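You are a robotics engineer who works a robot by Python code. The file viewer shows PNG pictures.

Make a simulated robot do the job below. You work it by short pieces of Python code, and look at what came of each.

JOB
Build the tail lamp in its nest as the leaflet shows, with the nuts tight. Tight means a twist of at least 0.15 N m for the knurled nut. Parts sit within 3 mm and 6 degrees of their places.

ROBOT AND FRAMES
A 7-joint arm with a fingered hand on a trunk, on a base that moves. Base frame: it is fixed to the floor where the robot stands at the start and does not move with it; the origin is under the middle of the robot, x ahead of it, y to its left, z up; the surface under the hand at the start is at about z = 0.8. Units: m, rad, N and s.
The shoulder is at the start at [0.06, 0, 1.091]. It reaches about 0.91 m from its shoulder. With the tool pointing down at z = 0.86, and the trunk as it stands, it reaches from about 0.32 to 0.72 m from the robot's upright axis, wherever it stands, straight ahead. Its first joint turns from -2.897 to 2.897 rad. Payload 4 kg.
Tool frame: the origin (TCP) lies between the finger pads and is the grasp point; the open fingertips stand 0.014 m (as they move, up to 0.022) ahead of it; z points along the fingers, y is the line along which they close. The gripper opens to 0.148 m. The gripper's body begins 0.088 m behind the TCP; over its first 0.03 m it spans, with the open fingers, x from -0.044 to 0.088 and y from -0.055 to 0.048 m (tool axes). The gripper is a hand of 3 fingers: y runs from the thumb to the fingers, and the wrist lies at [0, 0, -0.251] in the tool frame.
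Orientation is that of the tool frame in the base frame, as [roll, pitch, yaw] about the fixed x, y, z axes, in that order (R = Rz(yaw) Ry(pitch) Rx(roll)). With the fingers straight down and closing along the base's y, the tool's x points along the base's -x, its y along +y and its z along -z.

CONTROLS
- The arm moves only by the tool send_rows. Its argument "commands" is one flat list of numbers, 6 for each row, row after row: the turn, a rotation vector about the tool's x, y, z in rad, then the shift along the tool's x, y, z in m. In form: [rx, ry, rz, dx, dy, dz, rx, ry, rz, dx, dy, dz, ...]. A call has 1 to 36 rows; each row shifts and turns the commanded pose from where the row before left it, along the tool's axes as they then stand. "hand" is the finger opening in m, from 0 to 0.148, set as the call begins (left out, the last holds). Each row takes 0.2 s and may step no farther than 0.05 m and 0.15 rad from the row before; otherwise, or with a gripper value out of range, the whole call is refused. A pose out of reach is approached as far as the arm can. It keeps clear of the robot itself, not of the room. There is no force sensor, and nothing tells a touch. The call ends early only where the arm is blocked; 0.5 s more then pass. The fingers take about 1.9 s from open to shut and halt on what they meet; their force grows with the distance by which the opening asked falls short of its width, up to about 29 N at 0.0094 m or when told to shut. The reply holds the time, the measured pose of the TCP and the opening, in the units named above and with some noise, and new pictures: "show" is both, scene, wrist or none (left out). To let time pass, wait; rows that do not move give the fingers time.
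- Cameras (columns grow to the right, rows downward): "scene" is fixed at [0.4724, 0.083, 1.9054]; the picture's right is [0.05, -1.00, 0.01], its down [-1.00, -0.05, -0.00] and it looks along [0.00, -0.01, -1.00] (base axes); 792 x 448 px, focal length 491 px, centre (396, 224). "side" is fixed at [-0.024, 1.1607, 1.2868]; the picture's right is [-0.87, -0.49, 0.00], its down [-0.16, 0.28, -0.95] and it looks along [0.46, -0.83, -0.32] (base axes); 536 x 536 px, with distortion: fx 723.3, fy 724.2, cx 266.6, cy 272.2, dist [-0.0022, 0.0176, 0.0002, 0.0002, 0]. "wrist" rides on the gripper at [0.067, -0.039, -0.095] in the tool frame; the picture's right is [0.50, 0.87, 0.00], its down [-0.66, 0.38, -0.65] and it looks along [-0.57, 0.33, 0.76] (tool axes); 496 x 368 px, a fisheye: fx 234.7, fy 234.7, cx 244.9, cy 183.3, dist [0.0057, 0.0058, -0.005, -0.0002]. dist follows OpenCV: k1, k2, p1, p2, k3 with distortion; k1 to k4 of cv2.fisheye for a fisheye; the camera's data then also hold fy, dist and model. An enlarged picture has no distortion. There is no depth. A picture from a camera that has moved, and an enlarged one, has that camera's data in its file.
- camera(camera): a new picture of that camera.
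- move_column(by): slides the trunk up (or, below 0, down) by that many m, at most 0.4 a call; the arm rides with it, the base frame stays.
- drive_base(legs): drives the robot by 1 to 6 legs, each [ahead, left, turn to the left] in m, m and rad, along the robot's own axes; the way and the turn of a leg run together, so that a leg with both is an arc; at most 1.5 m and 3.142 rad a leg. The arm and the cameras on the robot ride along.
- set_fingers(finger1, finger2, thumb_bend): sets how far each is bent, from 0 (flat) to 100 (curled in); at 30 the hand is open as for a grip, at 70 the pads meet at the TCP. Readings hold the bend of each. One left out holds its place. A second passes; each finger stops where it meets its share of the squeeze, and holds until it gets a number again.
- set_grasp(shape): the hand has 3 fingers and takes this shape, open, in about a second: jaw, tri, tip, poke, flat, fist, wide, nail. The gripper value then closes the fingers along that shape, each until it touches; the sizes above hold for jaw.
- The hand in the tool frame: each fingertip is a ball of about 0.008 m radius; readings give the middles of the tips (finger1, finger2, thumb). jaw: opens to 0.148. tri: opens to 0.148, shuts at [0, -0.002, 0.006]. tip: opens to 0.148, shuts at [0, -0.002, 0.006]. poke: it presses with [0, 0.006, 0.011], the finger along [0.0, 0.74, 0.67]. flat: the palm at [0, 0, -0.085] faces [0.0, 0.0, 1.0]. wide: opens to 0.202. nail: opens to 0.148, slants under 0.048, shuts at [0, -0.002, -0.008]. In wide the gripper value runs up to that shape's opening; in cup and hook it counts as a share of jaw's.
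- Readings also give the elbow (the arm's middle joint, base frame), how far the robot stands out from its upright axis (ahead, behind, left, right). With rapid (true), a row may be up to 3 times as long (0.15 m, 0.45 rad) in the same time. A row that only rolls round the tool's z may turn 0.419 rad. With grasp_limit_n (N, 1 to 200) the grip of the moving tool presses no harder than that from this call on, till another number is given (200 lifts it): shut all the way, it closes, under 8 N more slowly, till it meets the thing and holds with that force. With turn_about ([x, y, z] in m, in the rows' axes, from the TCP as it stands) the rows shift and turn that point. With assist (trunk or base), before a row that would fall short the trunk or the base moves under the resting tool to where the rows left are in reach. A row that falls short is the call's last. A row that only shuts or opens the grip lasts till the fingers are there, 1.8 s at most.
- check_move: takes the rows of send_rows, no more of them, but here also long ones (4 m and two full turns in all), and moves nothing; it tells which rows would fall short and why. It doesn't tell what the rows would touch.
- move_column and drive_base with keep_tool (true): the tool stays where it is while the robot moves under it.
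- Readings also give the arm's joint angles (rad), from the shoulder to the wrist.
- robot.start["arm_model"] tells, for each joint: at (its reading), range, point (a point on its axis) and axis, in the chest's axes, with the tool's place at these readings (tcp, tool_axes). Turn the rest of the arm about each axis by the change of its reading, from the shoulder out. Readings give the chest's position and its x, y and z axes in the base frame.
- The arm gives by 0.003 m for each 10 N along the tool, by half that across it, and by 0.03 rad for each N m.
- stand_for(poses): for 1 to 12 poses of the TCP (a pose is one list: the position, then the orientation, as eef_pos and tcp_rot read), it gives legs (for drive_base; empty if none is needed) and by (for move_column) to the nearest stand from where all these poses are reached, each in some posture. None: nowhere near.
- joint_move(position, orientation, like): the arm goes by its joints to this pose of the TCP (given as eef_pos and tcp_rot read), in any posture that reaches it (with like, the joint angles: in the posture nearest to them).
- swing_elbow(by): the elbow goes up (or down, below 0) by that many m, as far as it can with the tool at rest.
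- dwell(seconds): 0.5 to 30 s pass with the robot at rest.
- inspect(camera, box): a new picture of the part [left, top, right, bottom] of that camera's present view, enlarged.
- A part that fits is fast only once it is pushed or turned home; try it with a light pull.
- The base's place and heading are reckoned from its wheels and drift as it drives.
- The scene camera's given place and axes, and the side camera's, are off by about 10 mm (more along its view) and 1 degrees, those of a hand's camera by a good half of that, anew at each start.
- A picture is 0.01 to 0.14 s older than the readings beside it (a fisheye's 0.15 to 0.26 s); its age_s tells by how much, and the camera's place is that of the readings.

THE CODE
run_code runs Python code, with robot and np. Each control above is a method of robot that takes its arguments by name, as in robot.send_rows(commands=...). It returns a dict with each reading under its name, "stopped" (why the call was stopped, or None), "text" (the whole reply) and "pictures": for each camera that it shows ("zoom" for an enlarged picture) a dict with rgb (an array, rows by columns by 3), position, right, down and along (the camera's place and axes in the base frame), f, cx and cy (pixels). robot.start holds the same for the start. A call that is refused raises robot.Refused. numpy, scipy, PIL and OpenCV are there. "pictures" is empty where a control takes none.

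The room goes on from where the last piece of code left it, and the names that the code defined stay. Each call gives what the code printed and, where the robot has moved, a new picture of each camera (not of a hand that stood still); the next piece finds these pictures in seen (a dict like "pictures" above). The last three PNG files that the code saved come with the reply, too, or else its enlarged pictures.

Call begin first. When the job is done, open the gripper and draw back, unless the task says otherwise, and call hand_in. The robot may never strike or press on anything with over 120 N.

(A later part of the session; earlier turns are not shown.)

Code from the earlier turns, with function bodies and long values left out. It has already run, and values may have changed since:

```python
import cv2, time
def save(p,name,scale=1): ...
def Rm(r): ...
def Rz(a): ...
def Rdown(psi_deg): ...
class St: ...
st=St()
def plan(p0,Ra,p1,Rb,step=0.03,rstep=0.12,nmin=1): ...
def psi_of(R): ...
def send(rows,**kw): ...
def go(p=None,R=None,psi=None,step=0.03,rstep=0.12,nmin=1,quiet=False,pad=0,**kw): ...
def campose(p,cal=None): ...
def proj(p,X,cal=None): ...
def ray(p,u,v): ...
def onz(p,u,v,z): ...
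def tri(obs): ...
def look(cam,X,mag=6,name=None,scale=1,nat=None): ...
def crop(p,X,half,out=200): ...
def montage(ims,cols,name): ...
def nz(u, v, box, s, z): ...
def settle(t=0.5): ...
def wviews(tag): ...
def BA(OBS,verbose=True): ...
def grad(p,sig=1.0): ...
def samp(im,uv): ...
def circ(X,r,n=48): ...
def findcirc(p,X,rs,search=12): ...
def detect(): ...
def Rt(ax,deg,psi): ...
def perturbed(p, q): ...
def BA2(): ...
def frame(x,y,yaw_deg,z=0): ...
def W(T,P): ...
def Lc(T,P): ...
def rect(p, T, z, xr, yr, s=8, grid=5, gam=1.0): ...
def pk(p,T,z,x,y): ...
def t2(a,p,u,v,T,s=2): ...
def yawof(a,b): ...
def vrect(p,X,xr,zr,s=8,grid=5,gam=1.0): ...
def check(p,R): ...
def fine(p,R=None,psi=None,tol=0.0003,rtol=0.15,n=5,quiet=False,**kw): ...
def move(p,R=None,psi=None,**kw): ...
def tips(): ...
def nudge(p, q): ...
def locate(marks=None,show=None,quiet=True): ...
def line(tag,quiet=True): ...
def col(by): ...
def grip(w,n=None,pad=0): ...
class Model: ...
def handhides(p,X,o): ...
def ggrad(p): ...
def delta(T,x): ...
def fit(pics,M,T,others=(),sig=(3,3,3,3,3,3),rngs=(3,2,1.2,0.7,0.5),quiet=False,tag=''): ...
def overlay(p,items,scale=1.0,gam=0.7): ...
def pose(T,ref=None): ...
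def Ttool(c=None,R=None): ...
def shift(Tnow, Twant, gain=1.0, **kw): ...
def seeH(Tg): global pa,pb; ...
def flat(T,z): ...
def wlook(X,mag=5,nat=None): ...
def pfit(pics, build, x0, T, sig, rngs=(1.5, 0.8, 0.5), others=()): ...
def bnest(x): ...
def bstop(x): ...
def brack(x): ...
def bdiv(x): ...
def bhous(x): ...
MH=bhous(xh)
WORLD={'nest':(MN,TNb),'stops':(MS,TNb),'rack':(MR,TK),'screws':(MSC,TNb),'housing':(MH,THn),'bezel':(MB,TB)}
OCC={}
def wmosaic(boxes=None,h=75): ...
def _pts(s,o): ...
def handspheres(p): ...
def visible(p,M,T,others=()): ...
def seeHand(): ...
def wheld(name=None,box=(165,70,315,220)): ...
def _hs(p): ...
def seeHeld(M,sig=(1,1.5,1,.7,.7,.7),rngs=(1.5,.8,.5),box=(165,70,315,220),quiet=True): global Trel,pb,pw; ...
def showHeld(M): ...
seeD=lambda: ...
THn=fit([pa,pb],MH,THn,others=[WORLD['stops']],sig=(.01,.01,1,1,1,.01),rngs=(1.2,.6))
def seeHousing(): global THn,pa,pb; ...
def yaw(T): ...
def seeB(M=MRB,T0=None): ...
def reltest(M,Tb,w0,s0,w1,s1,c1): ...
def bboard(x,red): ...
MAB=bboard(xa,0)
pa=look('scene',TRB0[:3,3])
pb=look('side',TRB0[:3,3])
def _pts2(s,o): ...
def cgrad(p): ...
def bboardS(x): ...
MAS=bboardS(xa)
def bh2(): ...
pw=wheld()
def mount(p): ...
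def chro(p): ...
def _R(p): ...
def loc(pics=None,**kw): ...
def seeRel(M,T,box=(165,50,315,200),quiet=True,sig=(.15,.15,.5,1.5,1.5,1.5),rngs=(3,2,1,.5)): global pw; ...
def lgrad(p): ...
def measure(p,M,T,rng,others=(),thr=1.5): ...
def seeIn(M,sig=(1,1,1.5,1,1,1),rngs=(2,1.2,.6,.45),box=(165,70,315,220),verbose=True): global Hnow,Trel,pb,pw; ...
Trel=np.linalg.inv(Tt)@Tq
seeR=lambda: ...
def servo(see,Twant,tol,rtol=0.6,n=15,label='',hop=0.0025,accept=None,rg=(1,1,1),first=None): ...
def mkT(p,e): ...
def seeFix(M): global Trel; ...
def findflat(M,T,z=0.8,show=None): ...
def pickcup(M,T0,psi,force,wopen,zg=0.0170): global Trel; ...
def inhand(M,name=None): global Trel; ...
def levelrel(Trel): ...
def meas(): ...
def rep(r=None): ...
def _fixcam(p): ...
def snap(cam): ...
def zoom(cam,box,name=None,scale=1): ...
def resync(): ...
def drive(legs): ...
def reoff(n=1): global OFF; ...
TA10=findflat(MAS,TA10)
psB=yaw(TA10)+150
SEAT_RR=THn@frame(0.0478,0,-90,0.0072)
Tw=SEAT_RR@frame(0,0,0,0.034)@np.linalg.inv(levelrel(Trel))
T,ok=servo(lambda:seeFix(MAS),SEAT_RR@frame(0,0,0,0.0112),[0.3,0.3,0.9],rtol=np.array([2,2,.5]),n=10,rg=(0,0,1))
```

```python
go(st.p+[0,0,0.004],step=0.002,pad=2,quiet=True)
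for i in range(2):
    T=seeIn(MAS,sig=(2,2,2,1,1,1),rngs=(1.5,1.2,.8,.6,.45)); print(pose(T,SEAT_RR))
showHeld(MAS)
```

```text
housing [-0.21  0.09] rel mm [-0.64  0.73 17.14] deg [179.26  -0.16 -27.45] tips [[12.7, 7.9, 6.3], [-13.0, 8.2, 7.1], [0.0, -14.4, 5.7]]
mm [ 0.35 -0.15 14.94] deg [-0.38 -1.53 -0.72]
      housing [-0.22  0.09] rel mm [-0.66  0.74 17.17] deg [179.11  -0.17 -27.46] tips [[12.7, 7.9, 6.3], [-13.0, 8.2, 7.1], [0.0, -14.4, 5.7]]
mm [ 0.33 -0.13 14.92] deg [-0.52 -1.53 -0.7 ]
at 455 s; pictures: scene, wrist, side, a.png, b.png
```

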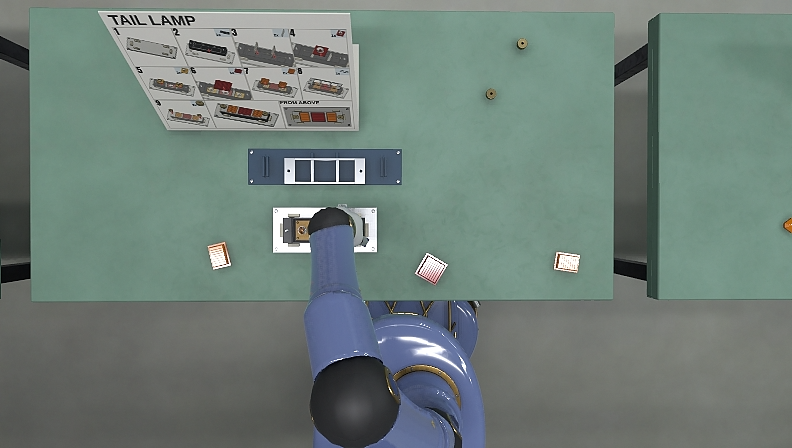

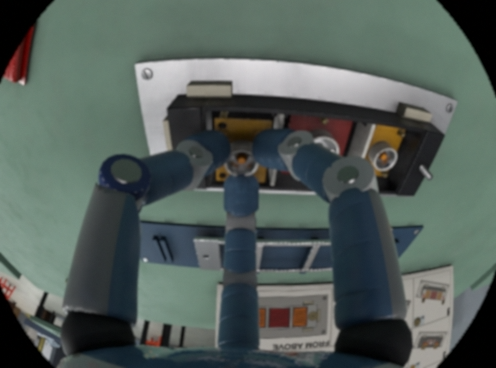

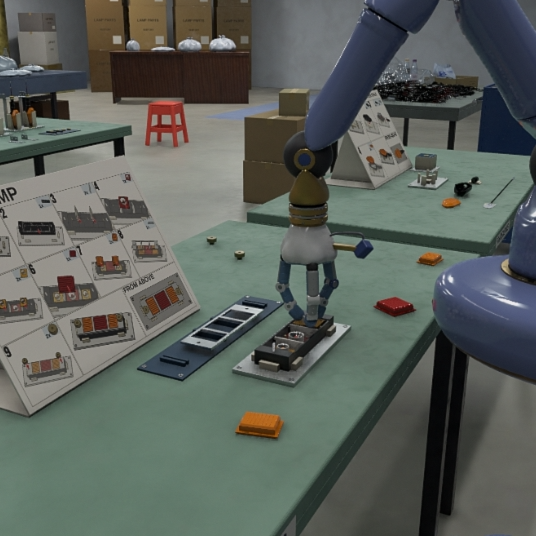

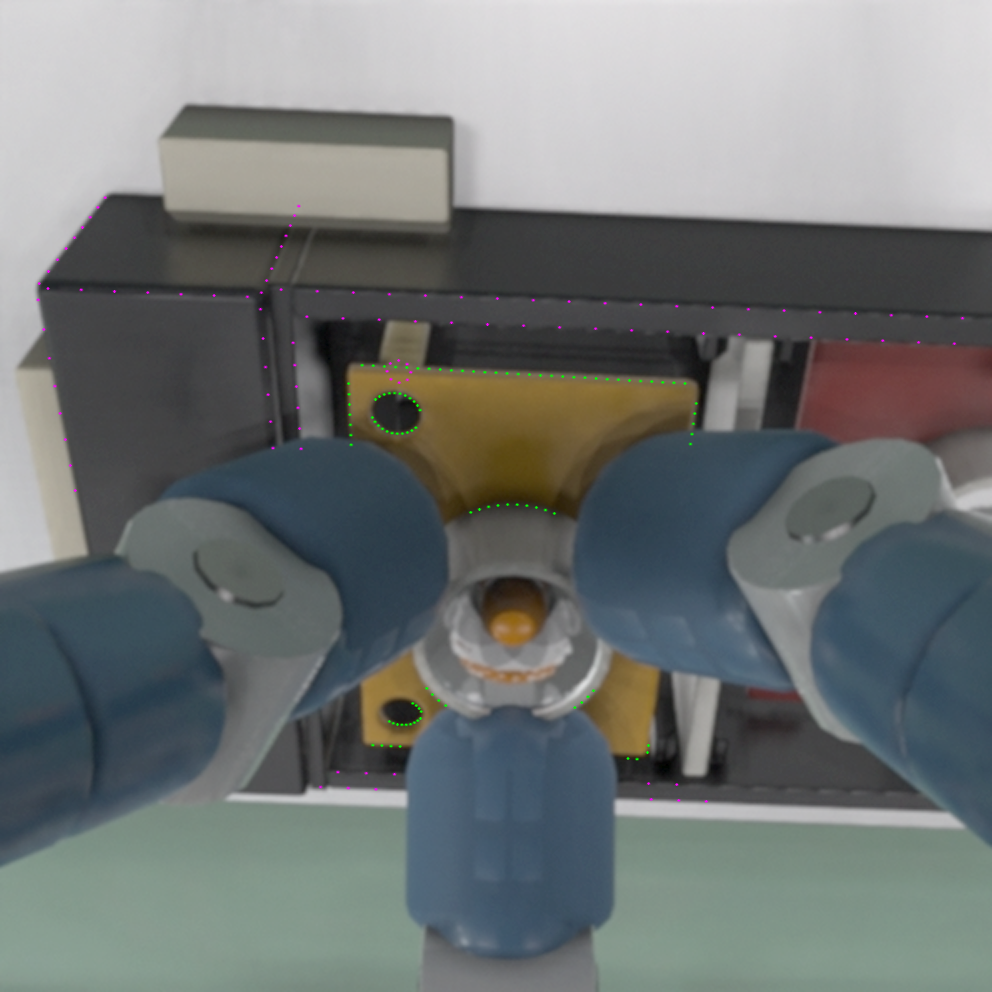

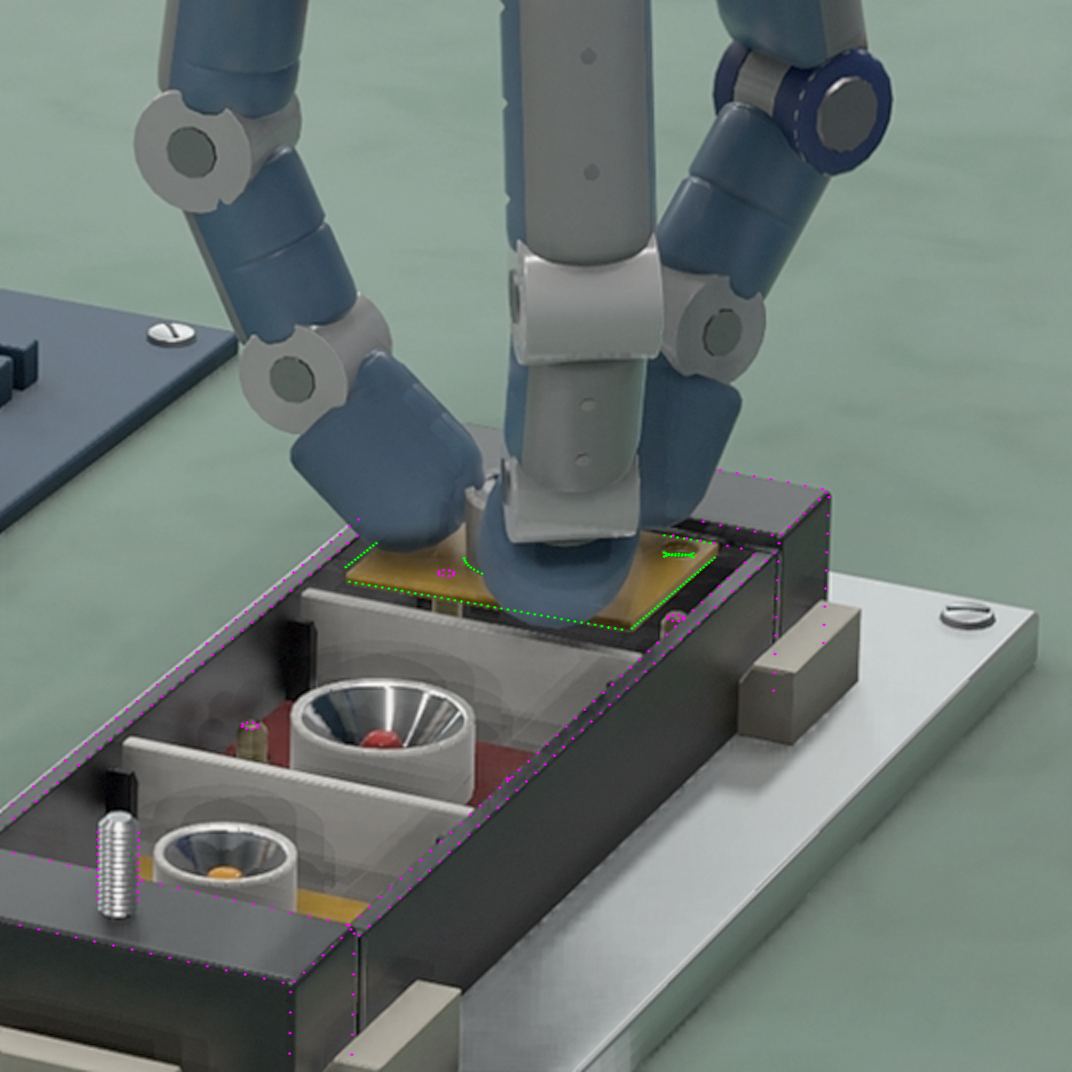

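```python
Trel0=Trel.copy()
shift(T,SEAT_RR@frame(0,0,0,0.0122),pad=2,step=0.002)
def seeSemi(M):
    return seeIn(M,sig=(.4,.4,.8,.5,.5,.3),rngs=(1.2,.8,.6,.45))
T,ok=servo(lambda:seeSemi(MAS),SEAT_RR@frame(0,0,0,0.0118),[0.3,0.3,0.8],rtol=np.array([2,2,.5]),n=10,rg=(0,0,1))
showHeld(MAS)
```

```text
housing [-0.23  0.1 ] rel mm [-0.54  0.72 17.28] deg [179.52  -0.06 -27.69] tips [[12.7, 7.9, 6.3], [-13.0, 8.2, 7.1], [0.0, -14.4, 5.7]]
 0 e mm [-0.37  0.27  0.37] deg [ 0.45 -0.13  0.07] 
      housing [-0.23  0.11] rel mm [-0.55  0.69 17.28] deg [179.85  -0.03 -27.56] tips [[12.7, 7.9, 6.3], [-13.0, 8.2, 7.1], [0.0, -14.4, 5.7]]
 1 e mm [-0.52 -0.13  0.46] deg [ 0.77 -0.17 -0.08] 
      housing [-0.21  0.15] rel mm [-0.48  0.67 17.21] deg [-179.95    0.19  -27.5 ] tips [[12.7, 7.9, 6.3], [-13.0, 8.2, 7.1], [0.0, -14.4, 5.7]]
 2 e mm [-0.14 -0.55  0.13] deg [ 0.91 -0.38 -0.1 ] 
      housing [-0.2   0.13] rel mm [-0.51  0.69 17.29] deg [-179.87    0.1   -27.5 ] tips [[12.7, 7.9, 6.3], [-13.0, 8.2, 7.1], [0.0, -14.4, 5.7]]
 3 e mm [-0.38 -0.79 -0.37] deg [ 0.99 -0.3  -0.12] 
      housing [-0.21  0.1 ] rel mm [-0.53  0.54 17.44] deg [-179.48    0.1   -27.11] tips [[13.8, 7.9, 7.3], [-13.6, 7.1, 7.2], [0.0, -14.4, 5.7]]
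 4 e mm [0.55 0.1  0.07] deg [ 1.41 -0.29 -0.52] 
      housing [-0.21  0.1 ] rel mm [-0.51  0.52 17.34] deg [-179.22    0.02  -27.09] tips [[14.0, 7.2, 7.4], [-13.6, 7.1, 7.2], [0.0, -14.4, 5.7]]
 5 e mm [ 0.34  0.4  -0.03] deg [ 1.68 -0.22 -0.53] 
      housing [-0.2  0.1] rel mm [-0.48  0.49 17.34] deg [-179.11   -0.3   -28.17] tips [[14.0, 7.2, 7.4], [-13.1, 8.1, 6.6], [0.0, -14.4, 5.7]]
 6 e mm [0.15 1.16 0.  ] deg [1.81 0.12 0.54] 
      housing [-0.2  0.1] rel mm [-0.51  0.52 17.38] deg [-179.18   -0.52  -28.2 ] tips [[14.0, 7.2, 7.4], [-13.1, 8.1, 6.6], [0.0, -14.4, 5.7]]
 7 e mm [-0.04  0.87 -0.43] deg [1.75 0.33 0.56] 
      housing [-0.2   0.15] rel mm [-0.71  0.64 17.39] deg [-179.31   -0.15  -24.25] tips [[13.8, 8.0, 7.4], [-12.7, 7.6, 6.6], [0.0, -14.4, 5.7]]
 8 e mm [-0.36 -0.03 -0.34] deg [ 1.57 -0.04 -3.36] 
      housing [-0.19  0.17] rel mm [-0.47  0.42 17.36] deg [-179.15    0.08  -27.01] tips [[13.9, 6.7, 7.2], [-12.6, 7.5, 6.6], [0.0, -14.4, 5.7]]
 9 e mm [ 0.15 -0.36 -0.11] deg [ 1.73 -0.24 -0.11]
at 473 s; pictures: scene, wrist, side, a.png, b.png
```

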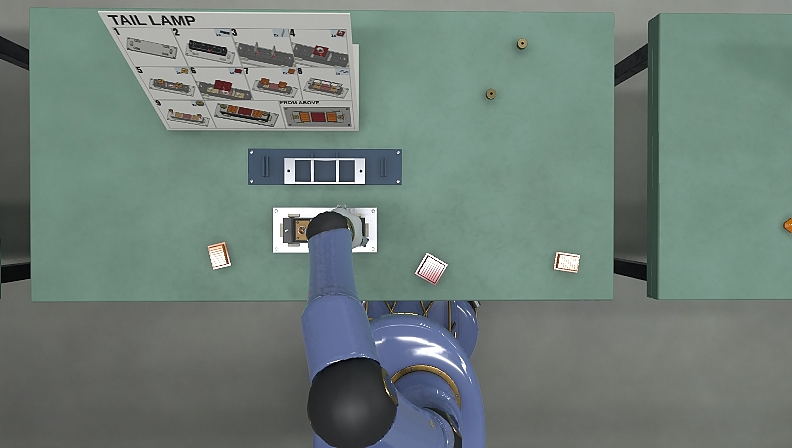

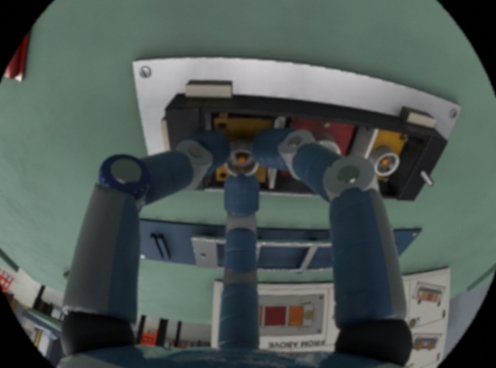

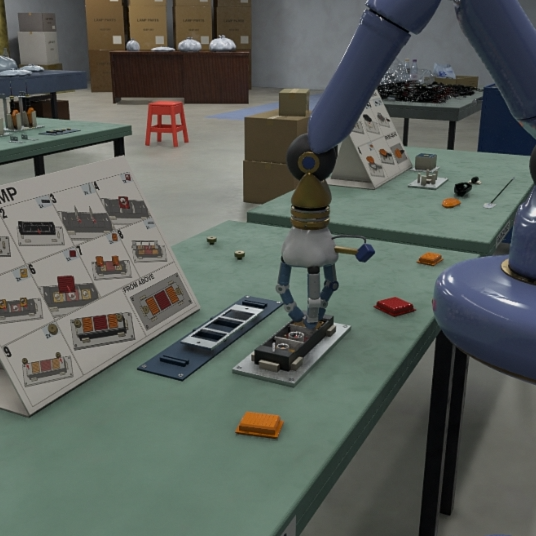

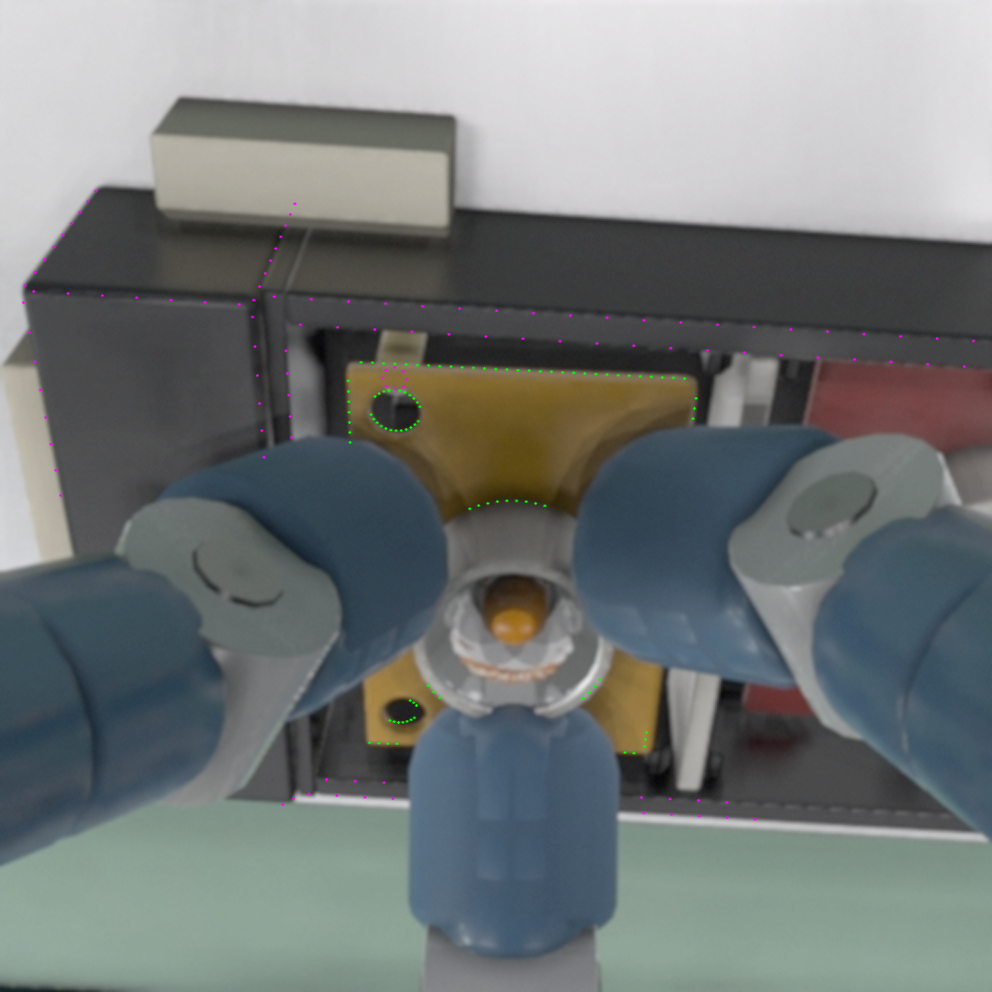

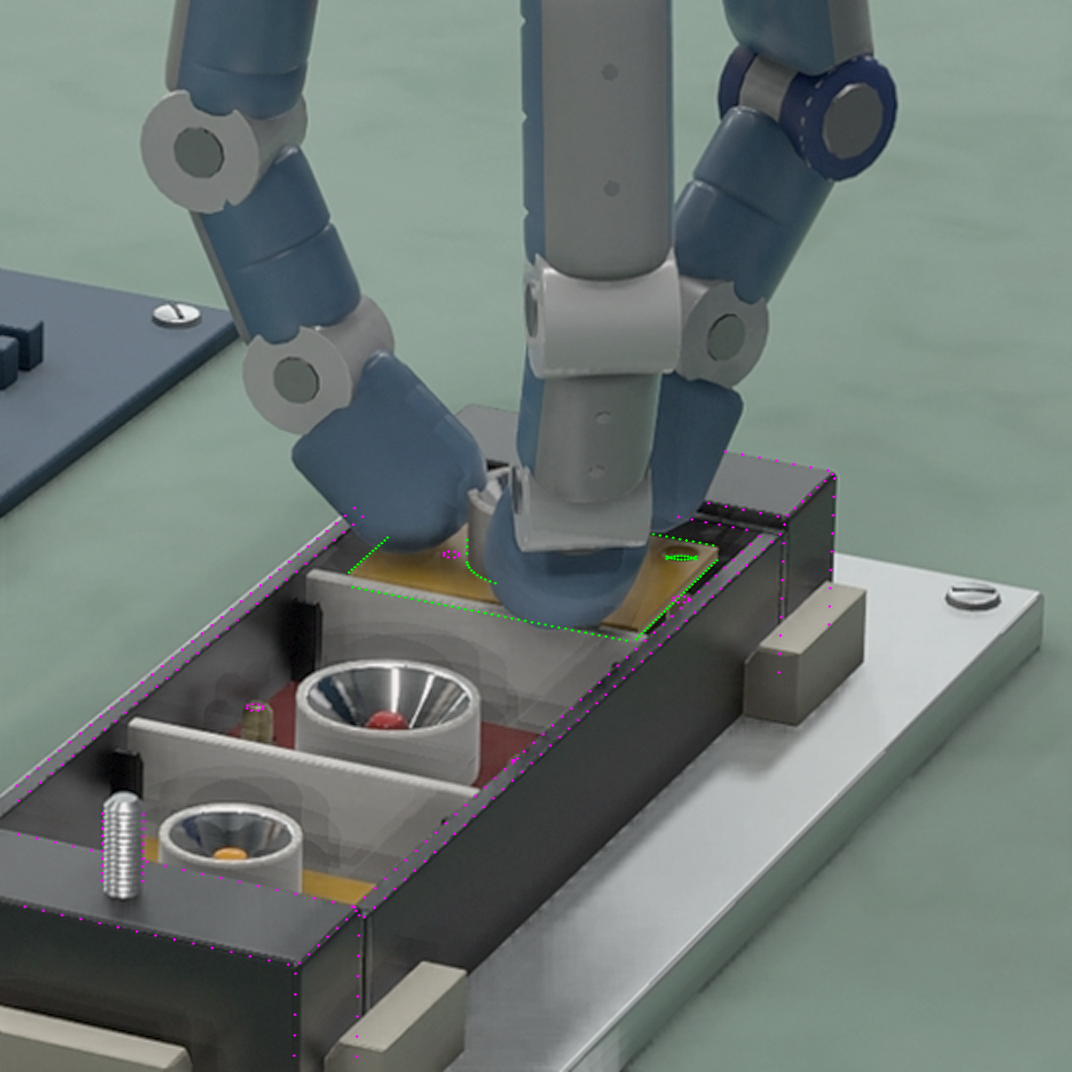

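```python
print(st.p, st.r['t'] if 't' in st.r else '')
grip(0.022); settle()
go(st.p+np.array([0,0,0.03]),step=0.006,pad=1)
move(np.array([0.55,-0.08,0.93]))
settle()
seeHousing()
im=rect(pa,THn,0.0086,(-100,100),(-40,40),7,gam=0.7,grid=0)
save(im,'a.png')
```

```text
[0.4468 0.1732 0.8435] 473.1
grip t 474.6 w 0.0219 [64.0, 63.0, 63.0] [[17.3, 9.1, 5.8], [-17.0, 9.7, 7.3], [0.4, -19.1, 5.5]]
t 476.4 pos [0.4475 0.1727 0.8764] psi -24.33 err mm [ 0.7 -0.5  2.9] rot err [ 0.13  0.09 -0.32] w 0.022 
t 478.8 pos [ 0.5493 -0.0815  0.9312] psi -24.16 err mm [-0.7 -1.5  1.2] rot err [ 0.23  0.17 -0.14] w 0.022 
housing mm [ 0.59 -0.44  0.  ] deg [-0.    0.01  0.04]
at 479 s; pictures: scene, wrist, side, a.png
```

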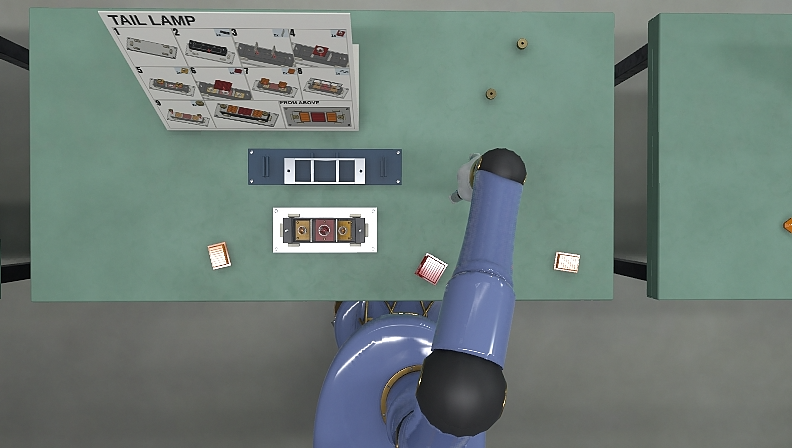

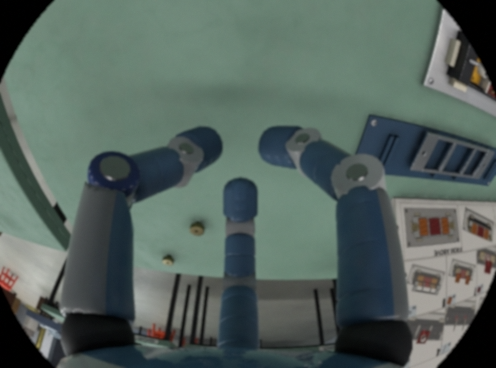

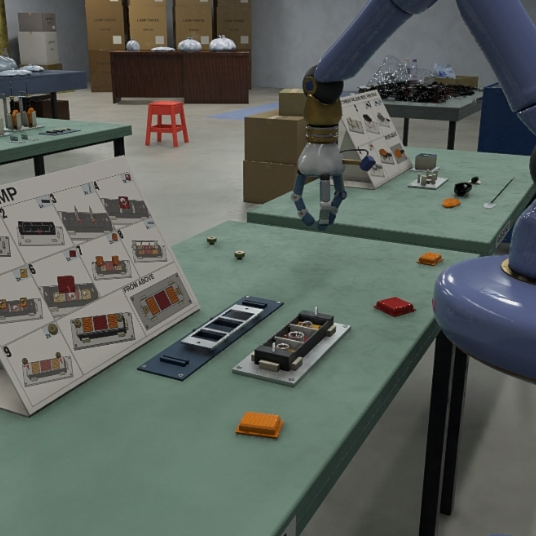

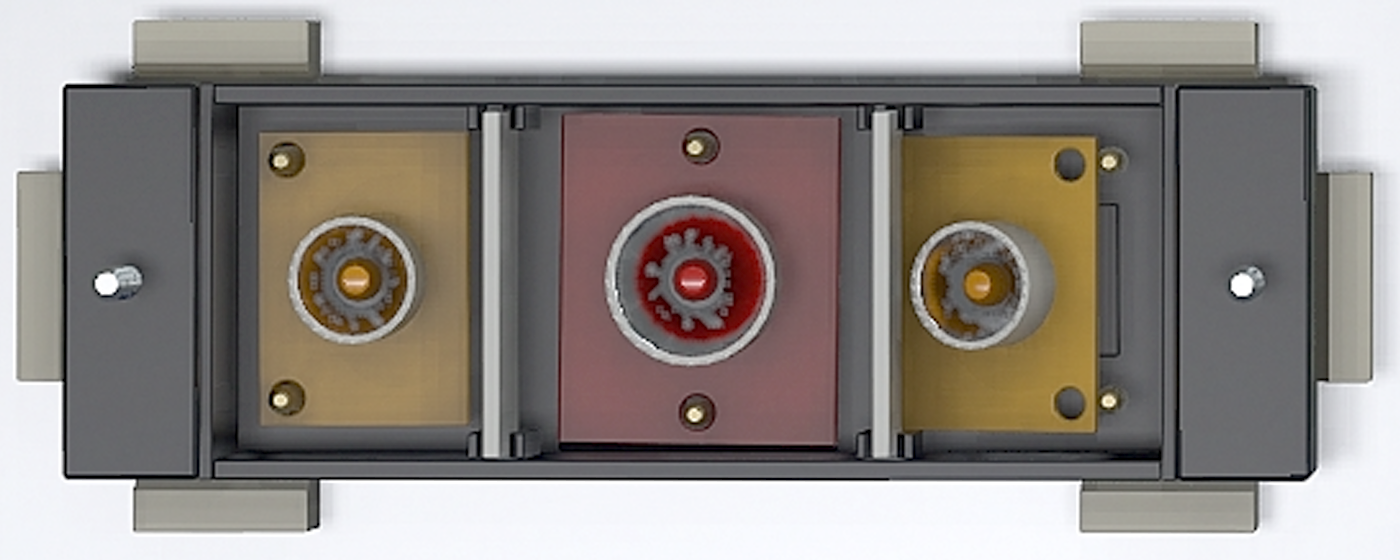

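```python
import inspect as _i
X=W(THn,[0.045,0,0.012]) if True else None
print(X)
```

```text
[0.4477 0.1751 0.82  ]
at 479 s; pictures: none, as the robot has not moved
```

```python
print(pose(np.linalg.inv(THn)@SEAT_RR), pose(SEAT_RR))
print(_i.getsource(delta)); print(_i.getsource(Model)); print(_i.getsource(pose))
print([k for k in vars(MAB)], getattr(MAB,'sil',None))
pa=look('scene',X); pb=look('side',X)
save(np.hstack([cv2.resize(pa['rgb'][74:374,246:546],(900,900),interpolation=cv2.INTER_CUBIC),cv2.resize(pb['rgb'][118:418,118:418],(900,900),interpolation=cv2.INTER_CUBIC)]),'a.png')
```

```text
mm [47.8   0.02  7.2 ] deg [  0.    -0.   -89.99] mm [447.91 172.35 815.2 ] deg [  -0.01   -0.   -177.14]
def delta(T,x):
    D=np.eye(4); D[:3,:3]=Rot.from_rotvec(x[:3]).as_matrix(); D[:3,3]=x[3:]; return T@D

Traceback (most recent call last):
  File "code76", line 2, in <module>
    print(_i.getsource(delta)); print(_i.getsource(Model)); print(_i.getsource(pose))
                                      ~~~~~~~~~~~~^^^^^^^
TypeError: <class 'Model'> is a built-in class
at 479 s; pictures: none, as the robot has not moved
```

```python
print([k for k in vars(MAB)], getattr(MAB,'sil',None))
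pa=look('scene',X); pb=look('side',X)
save(np.hstack([cv2.resize(pa['rgb'][74:374,246:546],(900,900),interpolation=cv2.INTER_CUBIC),cv2.resize(pb['rgb'][118:418,118:418],(900,900),interpolation=cv2.INTER_CUBIC)]),'a.png')
```

```text
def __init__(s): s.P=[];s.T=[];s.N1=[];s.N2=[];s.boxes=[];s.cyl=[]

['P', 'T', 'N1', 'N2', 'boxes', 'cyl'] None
at 479 s; pictures: a.png
```

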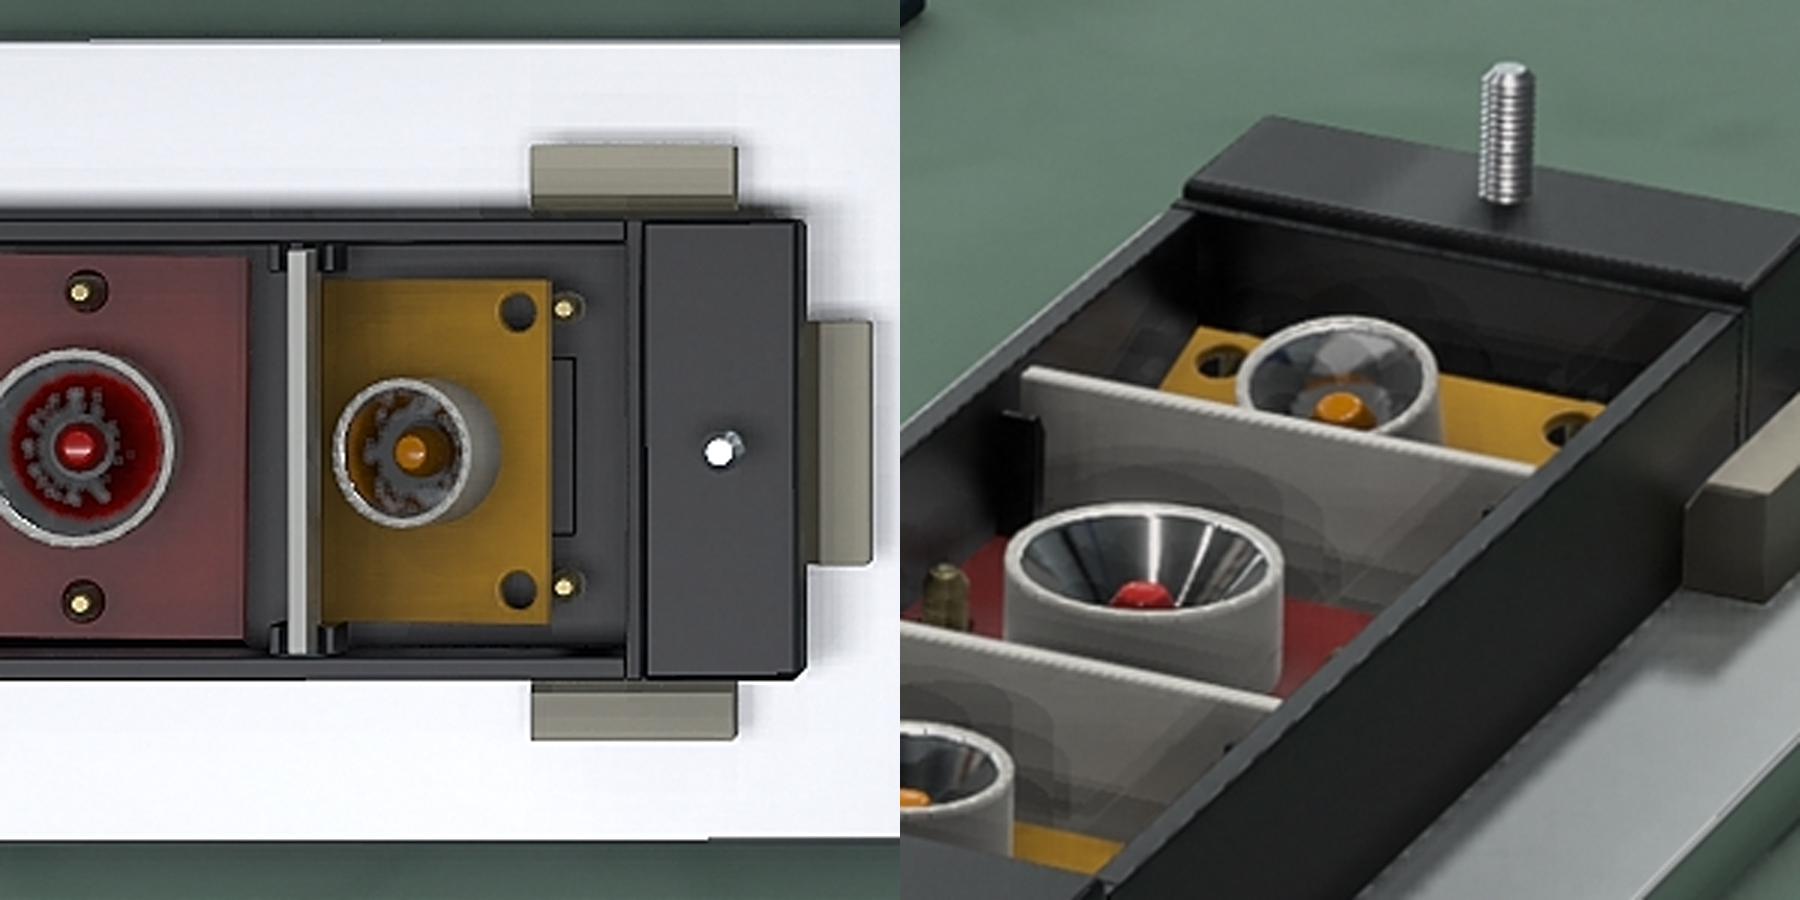

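```python
print([np.round(b*1000,2).tolist() for b in MAB.boxes], np.round(np.array([c[:5] for c in MAB.cyl])*1000,2))
print([np.round(b*1000,2).tolist() for b in MH.boxes], np.round(np.array([c[:5] for c in MH.cyl])*1000,2))
T0=delta(SEAT_RR,np.array([np.radians(15),0,0,0,-0.0055,0.002]))
others=[WORLD['housing'],WORLD['stops']]+list(OCC.values())
Tb=fit([pa,pb],MAB,T0,others=others,sig=(5,3,3,2,2,2),rngs=(2,1.2,.6,.45))
print(pose(np.linalg.inv(SEAT_RR)@Tb))
save(np.hstack([overlay(pa,[(MAB,Tb)]+others,3)[222:1122,738:1638],overlay(pb,[(MAB,Tb)]+others,3)[354:1254,354:1254]]),'a.png')
Hi=np.linalg.inv(THn)@Tb
for P in [(0,-15,0),(0,15,0),(0,15,1.6),(0,0,11.6),(0,-9,11.6),(0,9,11.6)]: print(P,(W(Hi,np.array(P)/1000)*1000).round(1))
```

```text
[[[-21.0, -15.0, 0.0], [21.0, 15.0, 1.6]]] [[ 0.   0.   1.6 11.5  9. ]]
[[[-87.95, -27.62, 0.0], [-69.51, 27.62, 23.85]], [[69.51, -27.62, 0.0], [87.95, 27.62, 23.85]], [[-70.0, 25.37, 0.0], [70.0, 27.62, 21.98]], [[67.33, -27.62, 0.0], [70.0, 27.62, 21.98]], [[-70.0, -27.62, 0.0], [70.0, -25.37, 21.98]], [[-70.0, -27.62, 0.0], [-67.33, 27.62, 21.98]], [[-70.0, -27.62, 0.0], [70.0, 27.62, 2.4]]] [[ 79.    0.   24.5  36.    2.5]
 [-79.    0.   24.5  36.    2.5]]
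 fit n 487 med 0.08 d deg [ 1.99 -0.13 -0.06] mm [0.55 0.93 0.05] sd [0.17 0.13 0.1 ] [0.02 0.02 0.04]
mm [ 0.55 -4.62  2.29] deg [16.99 -0.1  -0.1 ]
(0, -15, 0) [28.8 -0.5  5.1]
(0, 15, 0) [57.5 -0.5 13.9]
(0, 15, 1.6) [57.1 -0.5 15.4]
(0, 0, 11.6) [39.8 -0.5 20.6]
(0, -9, 11.6) [31.2 -0.5 17.9]
(0, 9, 11.6) [48.4 -0.5 23.2]
at 479 s; pictures: a.png
```

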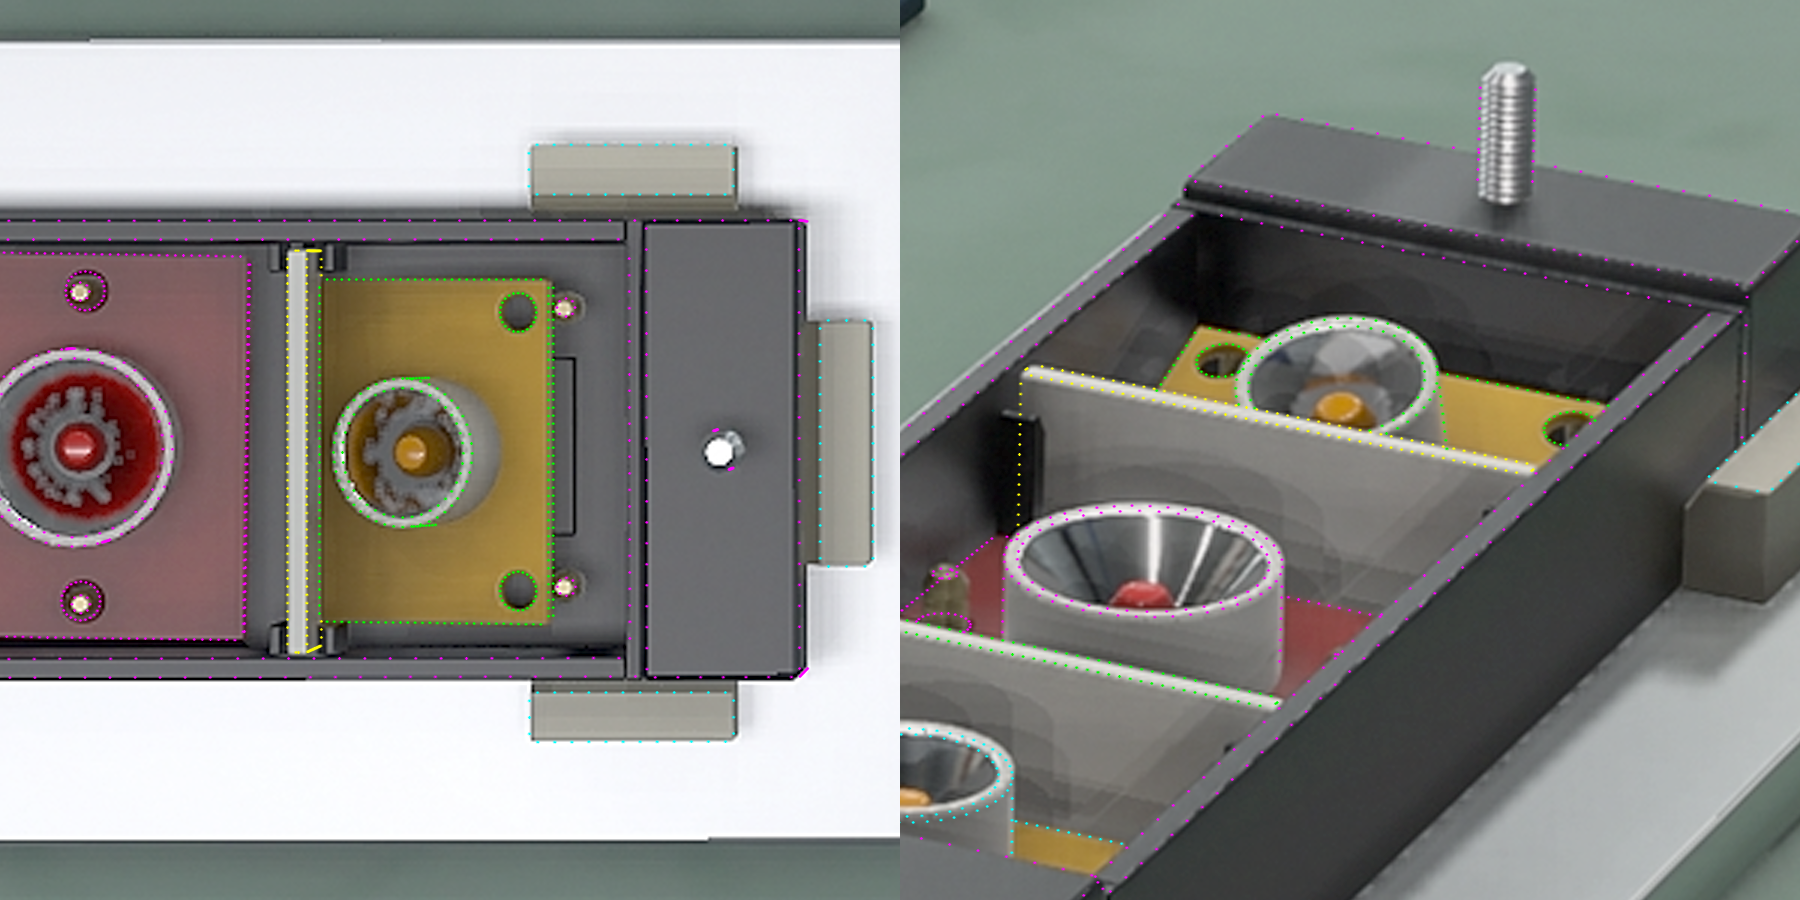

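```python
r=robot.set_fingers(finger1=30,finger2=66,thumb_bend=30); st.r=r; settle(1.0)
print(st.r['text']); print(tips())
```

```text
t: 481.6
eef_pos: [0.5494, -0.0814, 0.9311]
tcp_rot: [-3.126, 0.005, 2.718]
gripper_width: 0.046
shape: fingers
bend: [56.0, 66.0, 59.0]
fingertips: [[0.0278, 0.0159, 0.0106], [-0.0128, 0.0082, 0.0059], [0.0006, -0.0377, 0.0101]]
joint angles: [-0.042, 0.483, -0.267, 1.848, 0.145, 0.827, -1.442]
elbow: [0.2953, -0.0069, 1.3723]
trunk travel left (down, up): [-0.526, 0.064]
robot x, y, heading: [0.048, 0.0035, 0.003]
stands out: [0.559, 0.319, 0.325, 0.261]
chest position: [0.05, -0.0008, 1.0917]
chest axes: [[1.0, -0.0004, -0.0001], [0.0004, 1.0, 0.0], [0.0001, 0.0, 1.0]]
[[27.8, 15.9, 10.6], [-12.8, 8.2, 5.9], [0.6, -37.7, 10.1]]
at 482 s; pictures: scene, wrist, side
```

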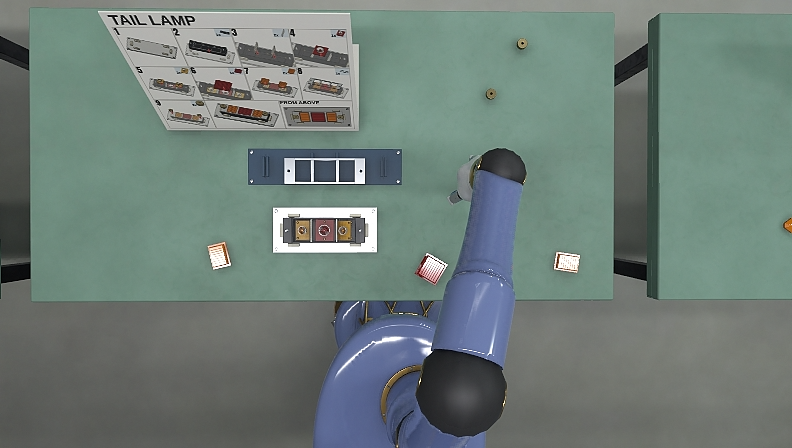

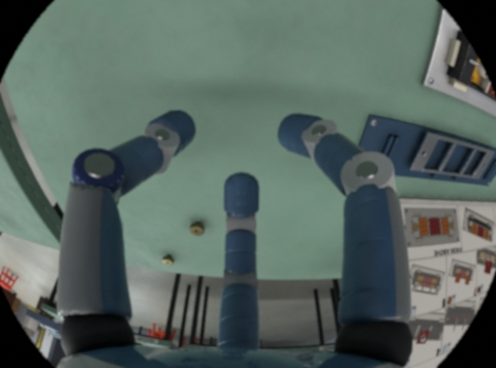

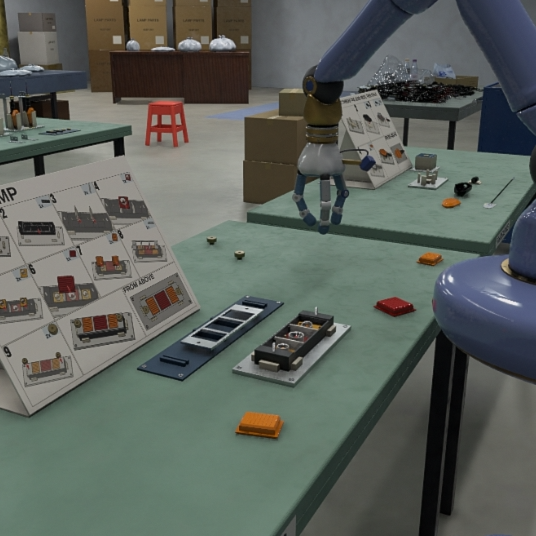

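```python
settle(1.5); print(st.r['bend'],tips())
r=go(quiet=True,grasp_limit_n=10); settle(1.0); print(st.r['bend'],tips(),st.r['shape'])
r=robot.set_fingers(finger1=30,finger2=66,thumb_bend=30); st.r=r; print(st.r['bend'],tips()); settle(1.0); print(st.r['bend'],tips())
```

```text
[49.0, 66.0, 54.0] [[39.1, 22.1, 10.6], [-12.8, 8.2, 5.9], [0.0, -51.5, 10.8]]
[33.0, 66.0, 34.0] [[65.9, 38.7, 7.2], [-12.8, 8.2, 5.9], [-0.5, -77.0, 6.8]] fingers
[30.0, 66.0, 30.0] [[70.9, 40.6, 5.7], [-12.8, 8.2, 5.9], [0.5, -86.1, 4.5]]
[30.0, 66.0, 30.0] [[70.9, 40.6, 5.7], [-12.8, 8.2, 5.9], [0.1, -87.2, 4.5]]
at 487 s; pictures: scene, wrist, side
```

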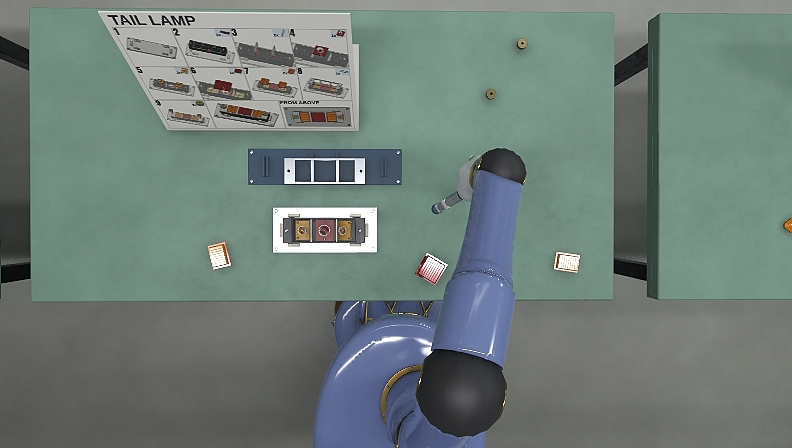

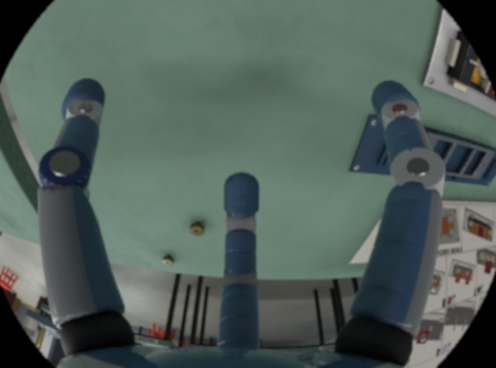

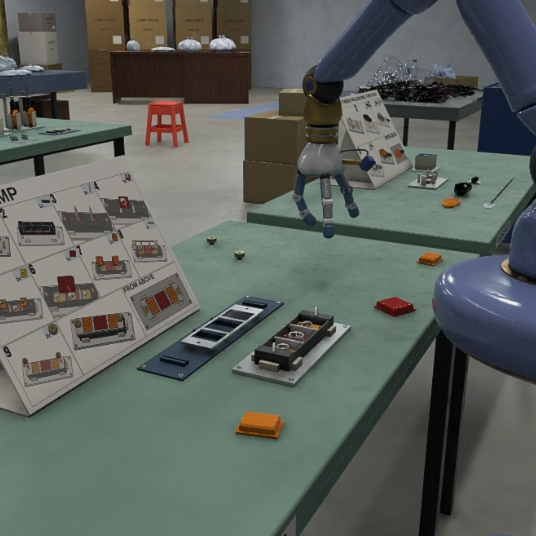

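```python
PSI=-27.2
def tip2(): return np.array(st.r['fingertips'][1])
def ballto(Pl,**kw):
    R=Rdown(PSI); move(W(THn,np.array(Pl)/1000)-R@TIP2,R=R,**kw)
TIP2=tip2()
ballto((37,-0.5,100),quiet=True); ballto((37,-0.5,37),step=0.01,pad=2)
def seeBall(show=True,fitb=True):
    global Tb,pw,pb
    settle(0.5); pics=wmosaic()
    T=loc(pics,rngs=(2.5,1.2,0.6),extra=[(MAB,Tb)])
    pw=perturbed(wheld(box=(165,80,315,230)),st.q); pb=look('side',Tb[:3,3]+[0,0,0.01],6)
    others=[WORLD['housing'],WORLD['stops']]+list(OCC.values())
    if fitb: Tb=fit([pw,pb],MAB,Tb,others=others,sig=(3,2,2,1.5,1.5,1.5),rngs=(2,1.2,.6,.45),quiet=True)
    print('ball',(Lc(THn,W(T,tip2()))*1000).round(2),'tip',tips()[1],'board',pose(np.linalg.inv(SEAT_RR)@Tb))
    if show: save(np.hstack([overlay(pw,[(MAB,Tb)]+others,1.7)[:840,:840],overlay(pb,[(MAB,Tb)]+others,3)[384:1224,384:1224]]),'a.png')
seeBall()
```

```text
t 491.3 pos [0.4321 0.1813 0.8537] psi -27.19 err mm [ 0.4 -0.4  2.8] rot err [-0.03  0.02  0.01] w 0.1315 
ball [37.85  0.13 38.6 ] tip [-12.8, 8.2, 5.9] board mm [ 0.64 -4.55  2.35] deg [17.71 -0.5  -0.  ]
at 492 s; pictures: scene, wrist, side, a.png
```

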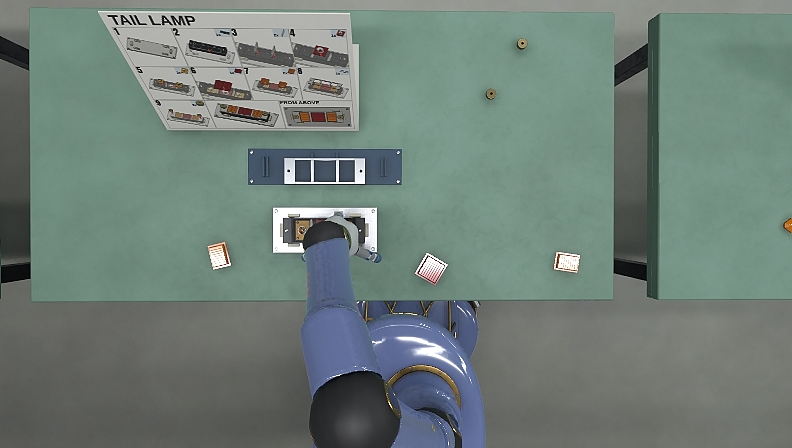

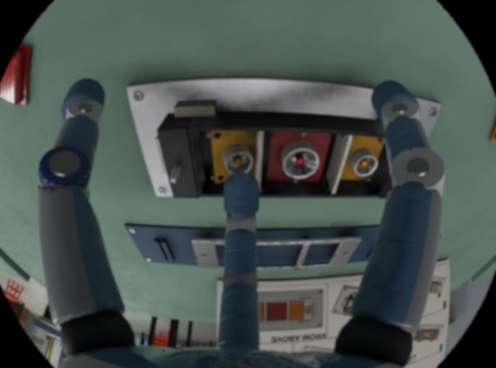

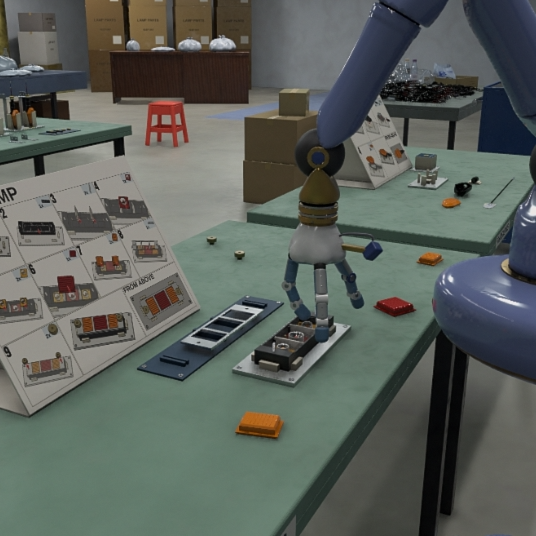

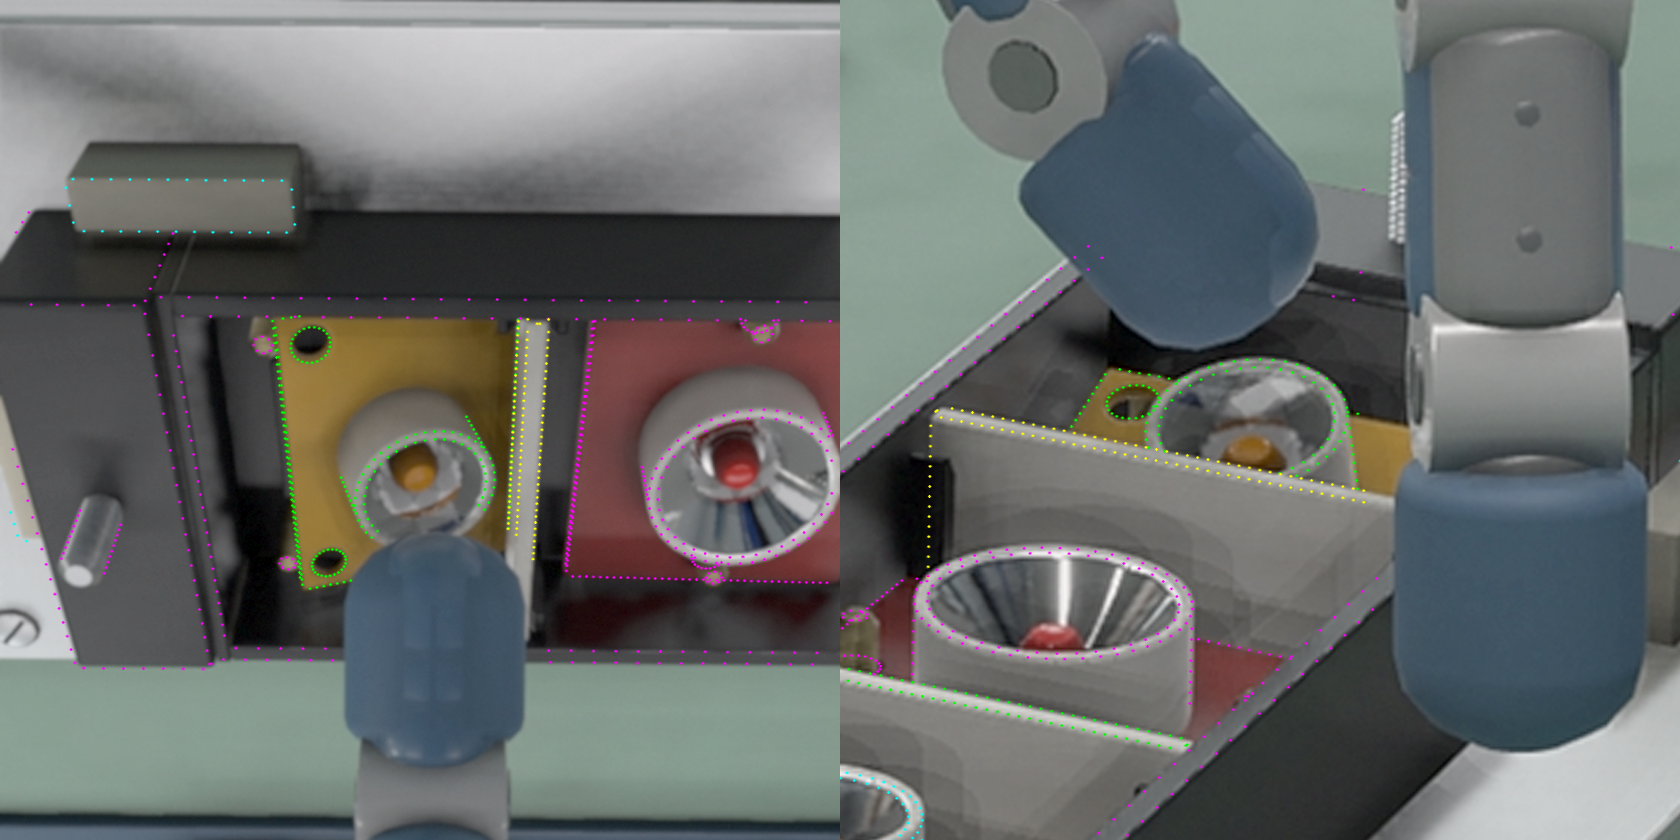

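```python
def nudge(d,step=0.002,**kw):
    go(st.p+THn[:3,:3]@(np.array(d)/1000),step=step,pad=2,quiet=True,**kw)
nudge((0.3,-0.3,-8.0)); seeBall(False)
nudge((2,0,-0.5),step=0.001); seeBall()
```

```text
ball [38.15 -0.48 30.23] tip [-12.9, 7.5, 5.8] board mm [ 0.65 -4.5   2.1 ] deg [18.04 -0.15  0.1 ]
ball [41.94 -1.84 30.73] tip [-11.9, 5.2, 5.7] board mm [ 0.52 -4.47  1.85] deg [18.63 -0.21 -0.27]
at 496 s; pictures: scene, wrist, side, a.png
```

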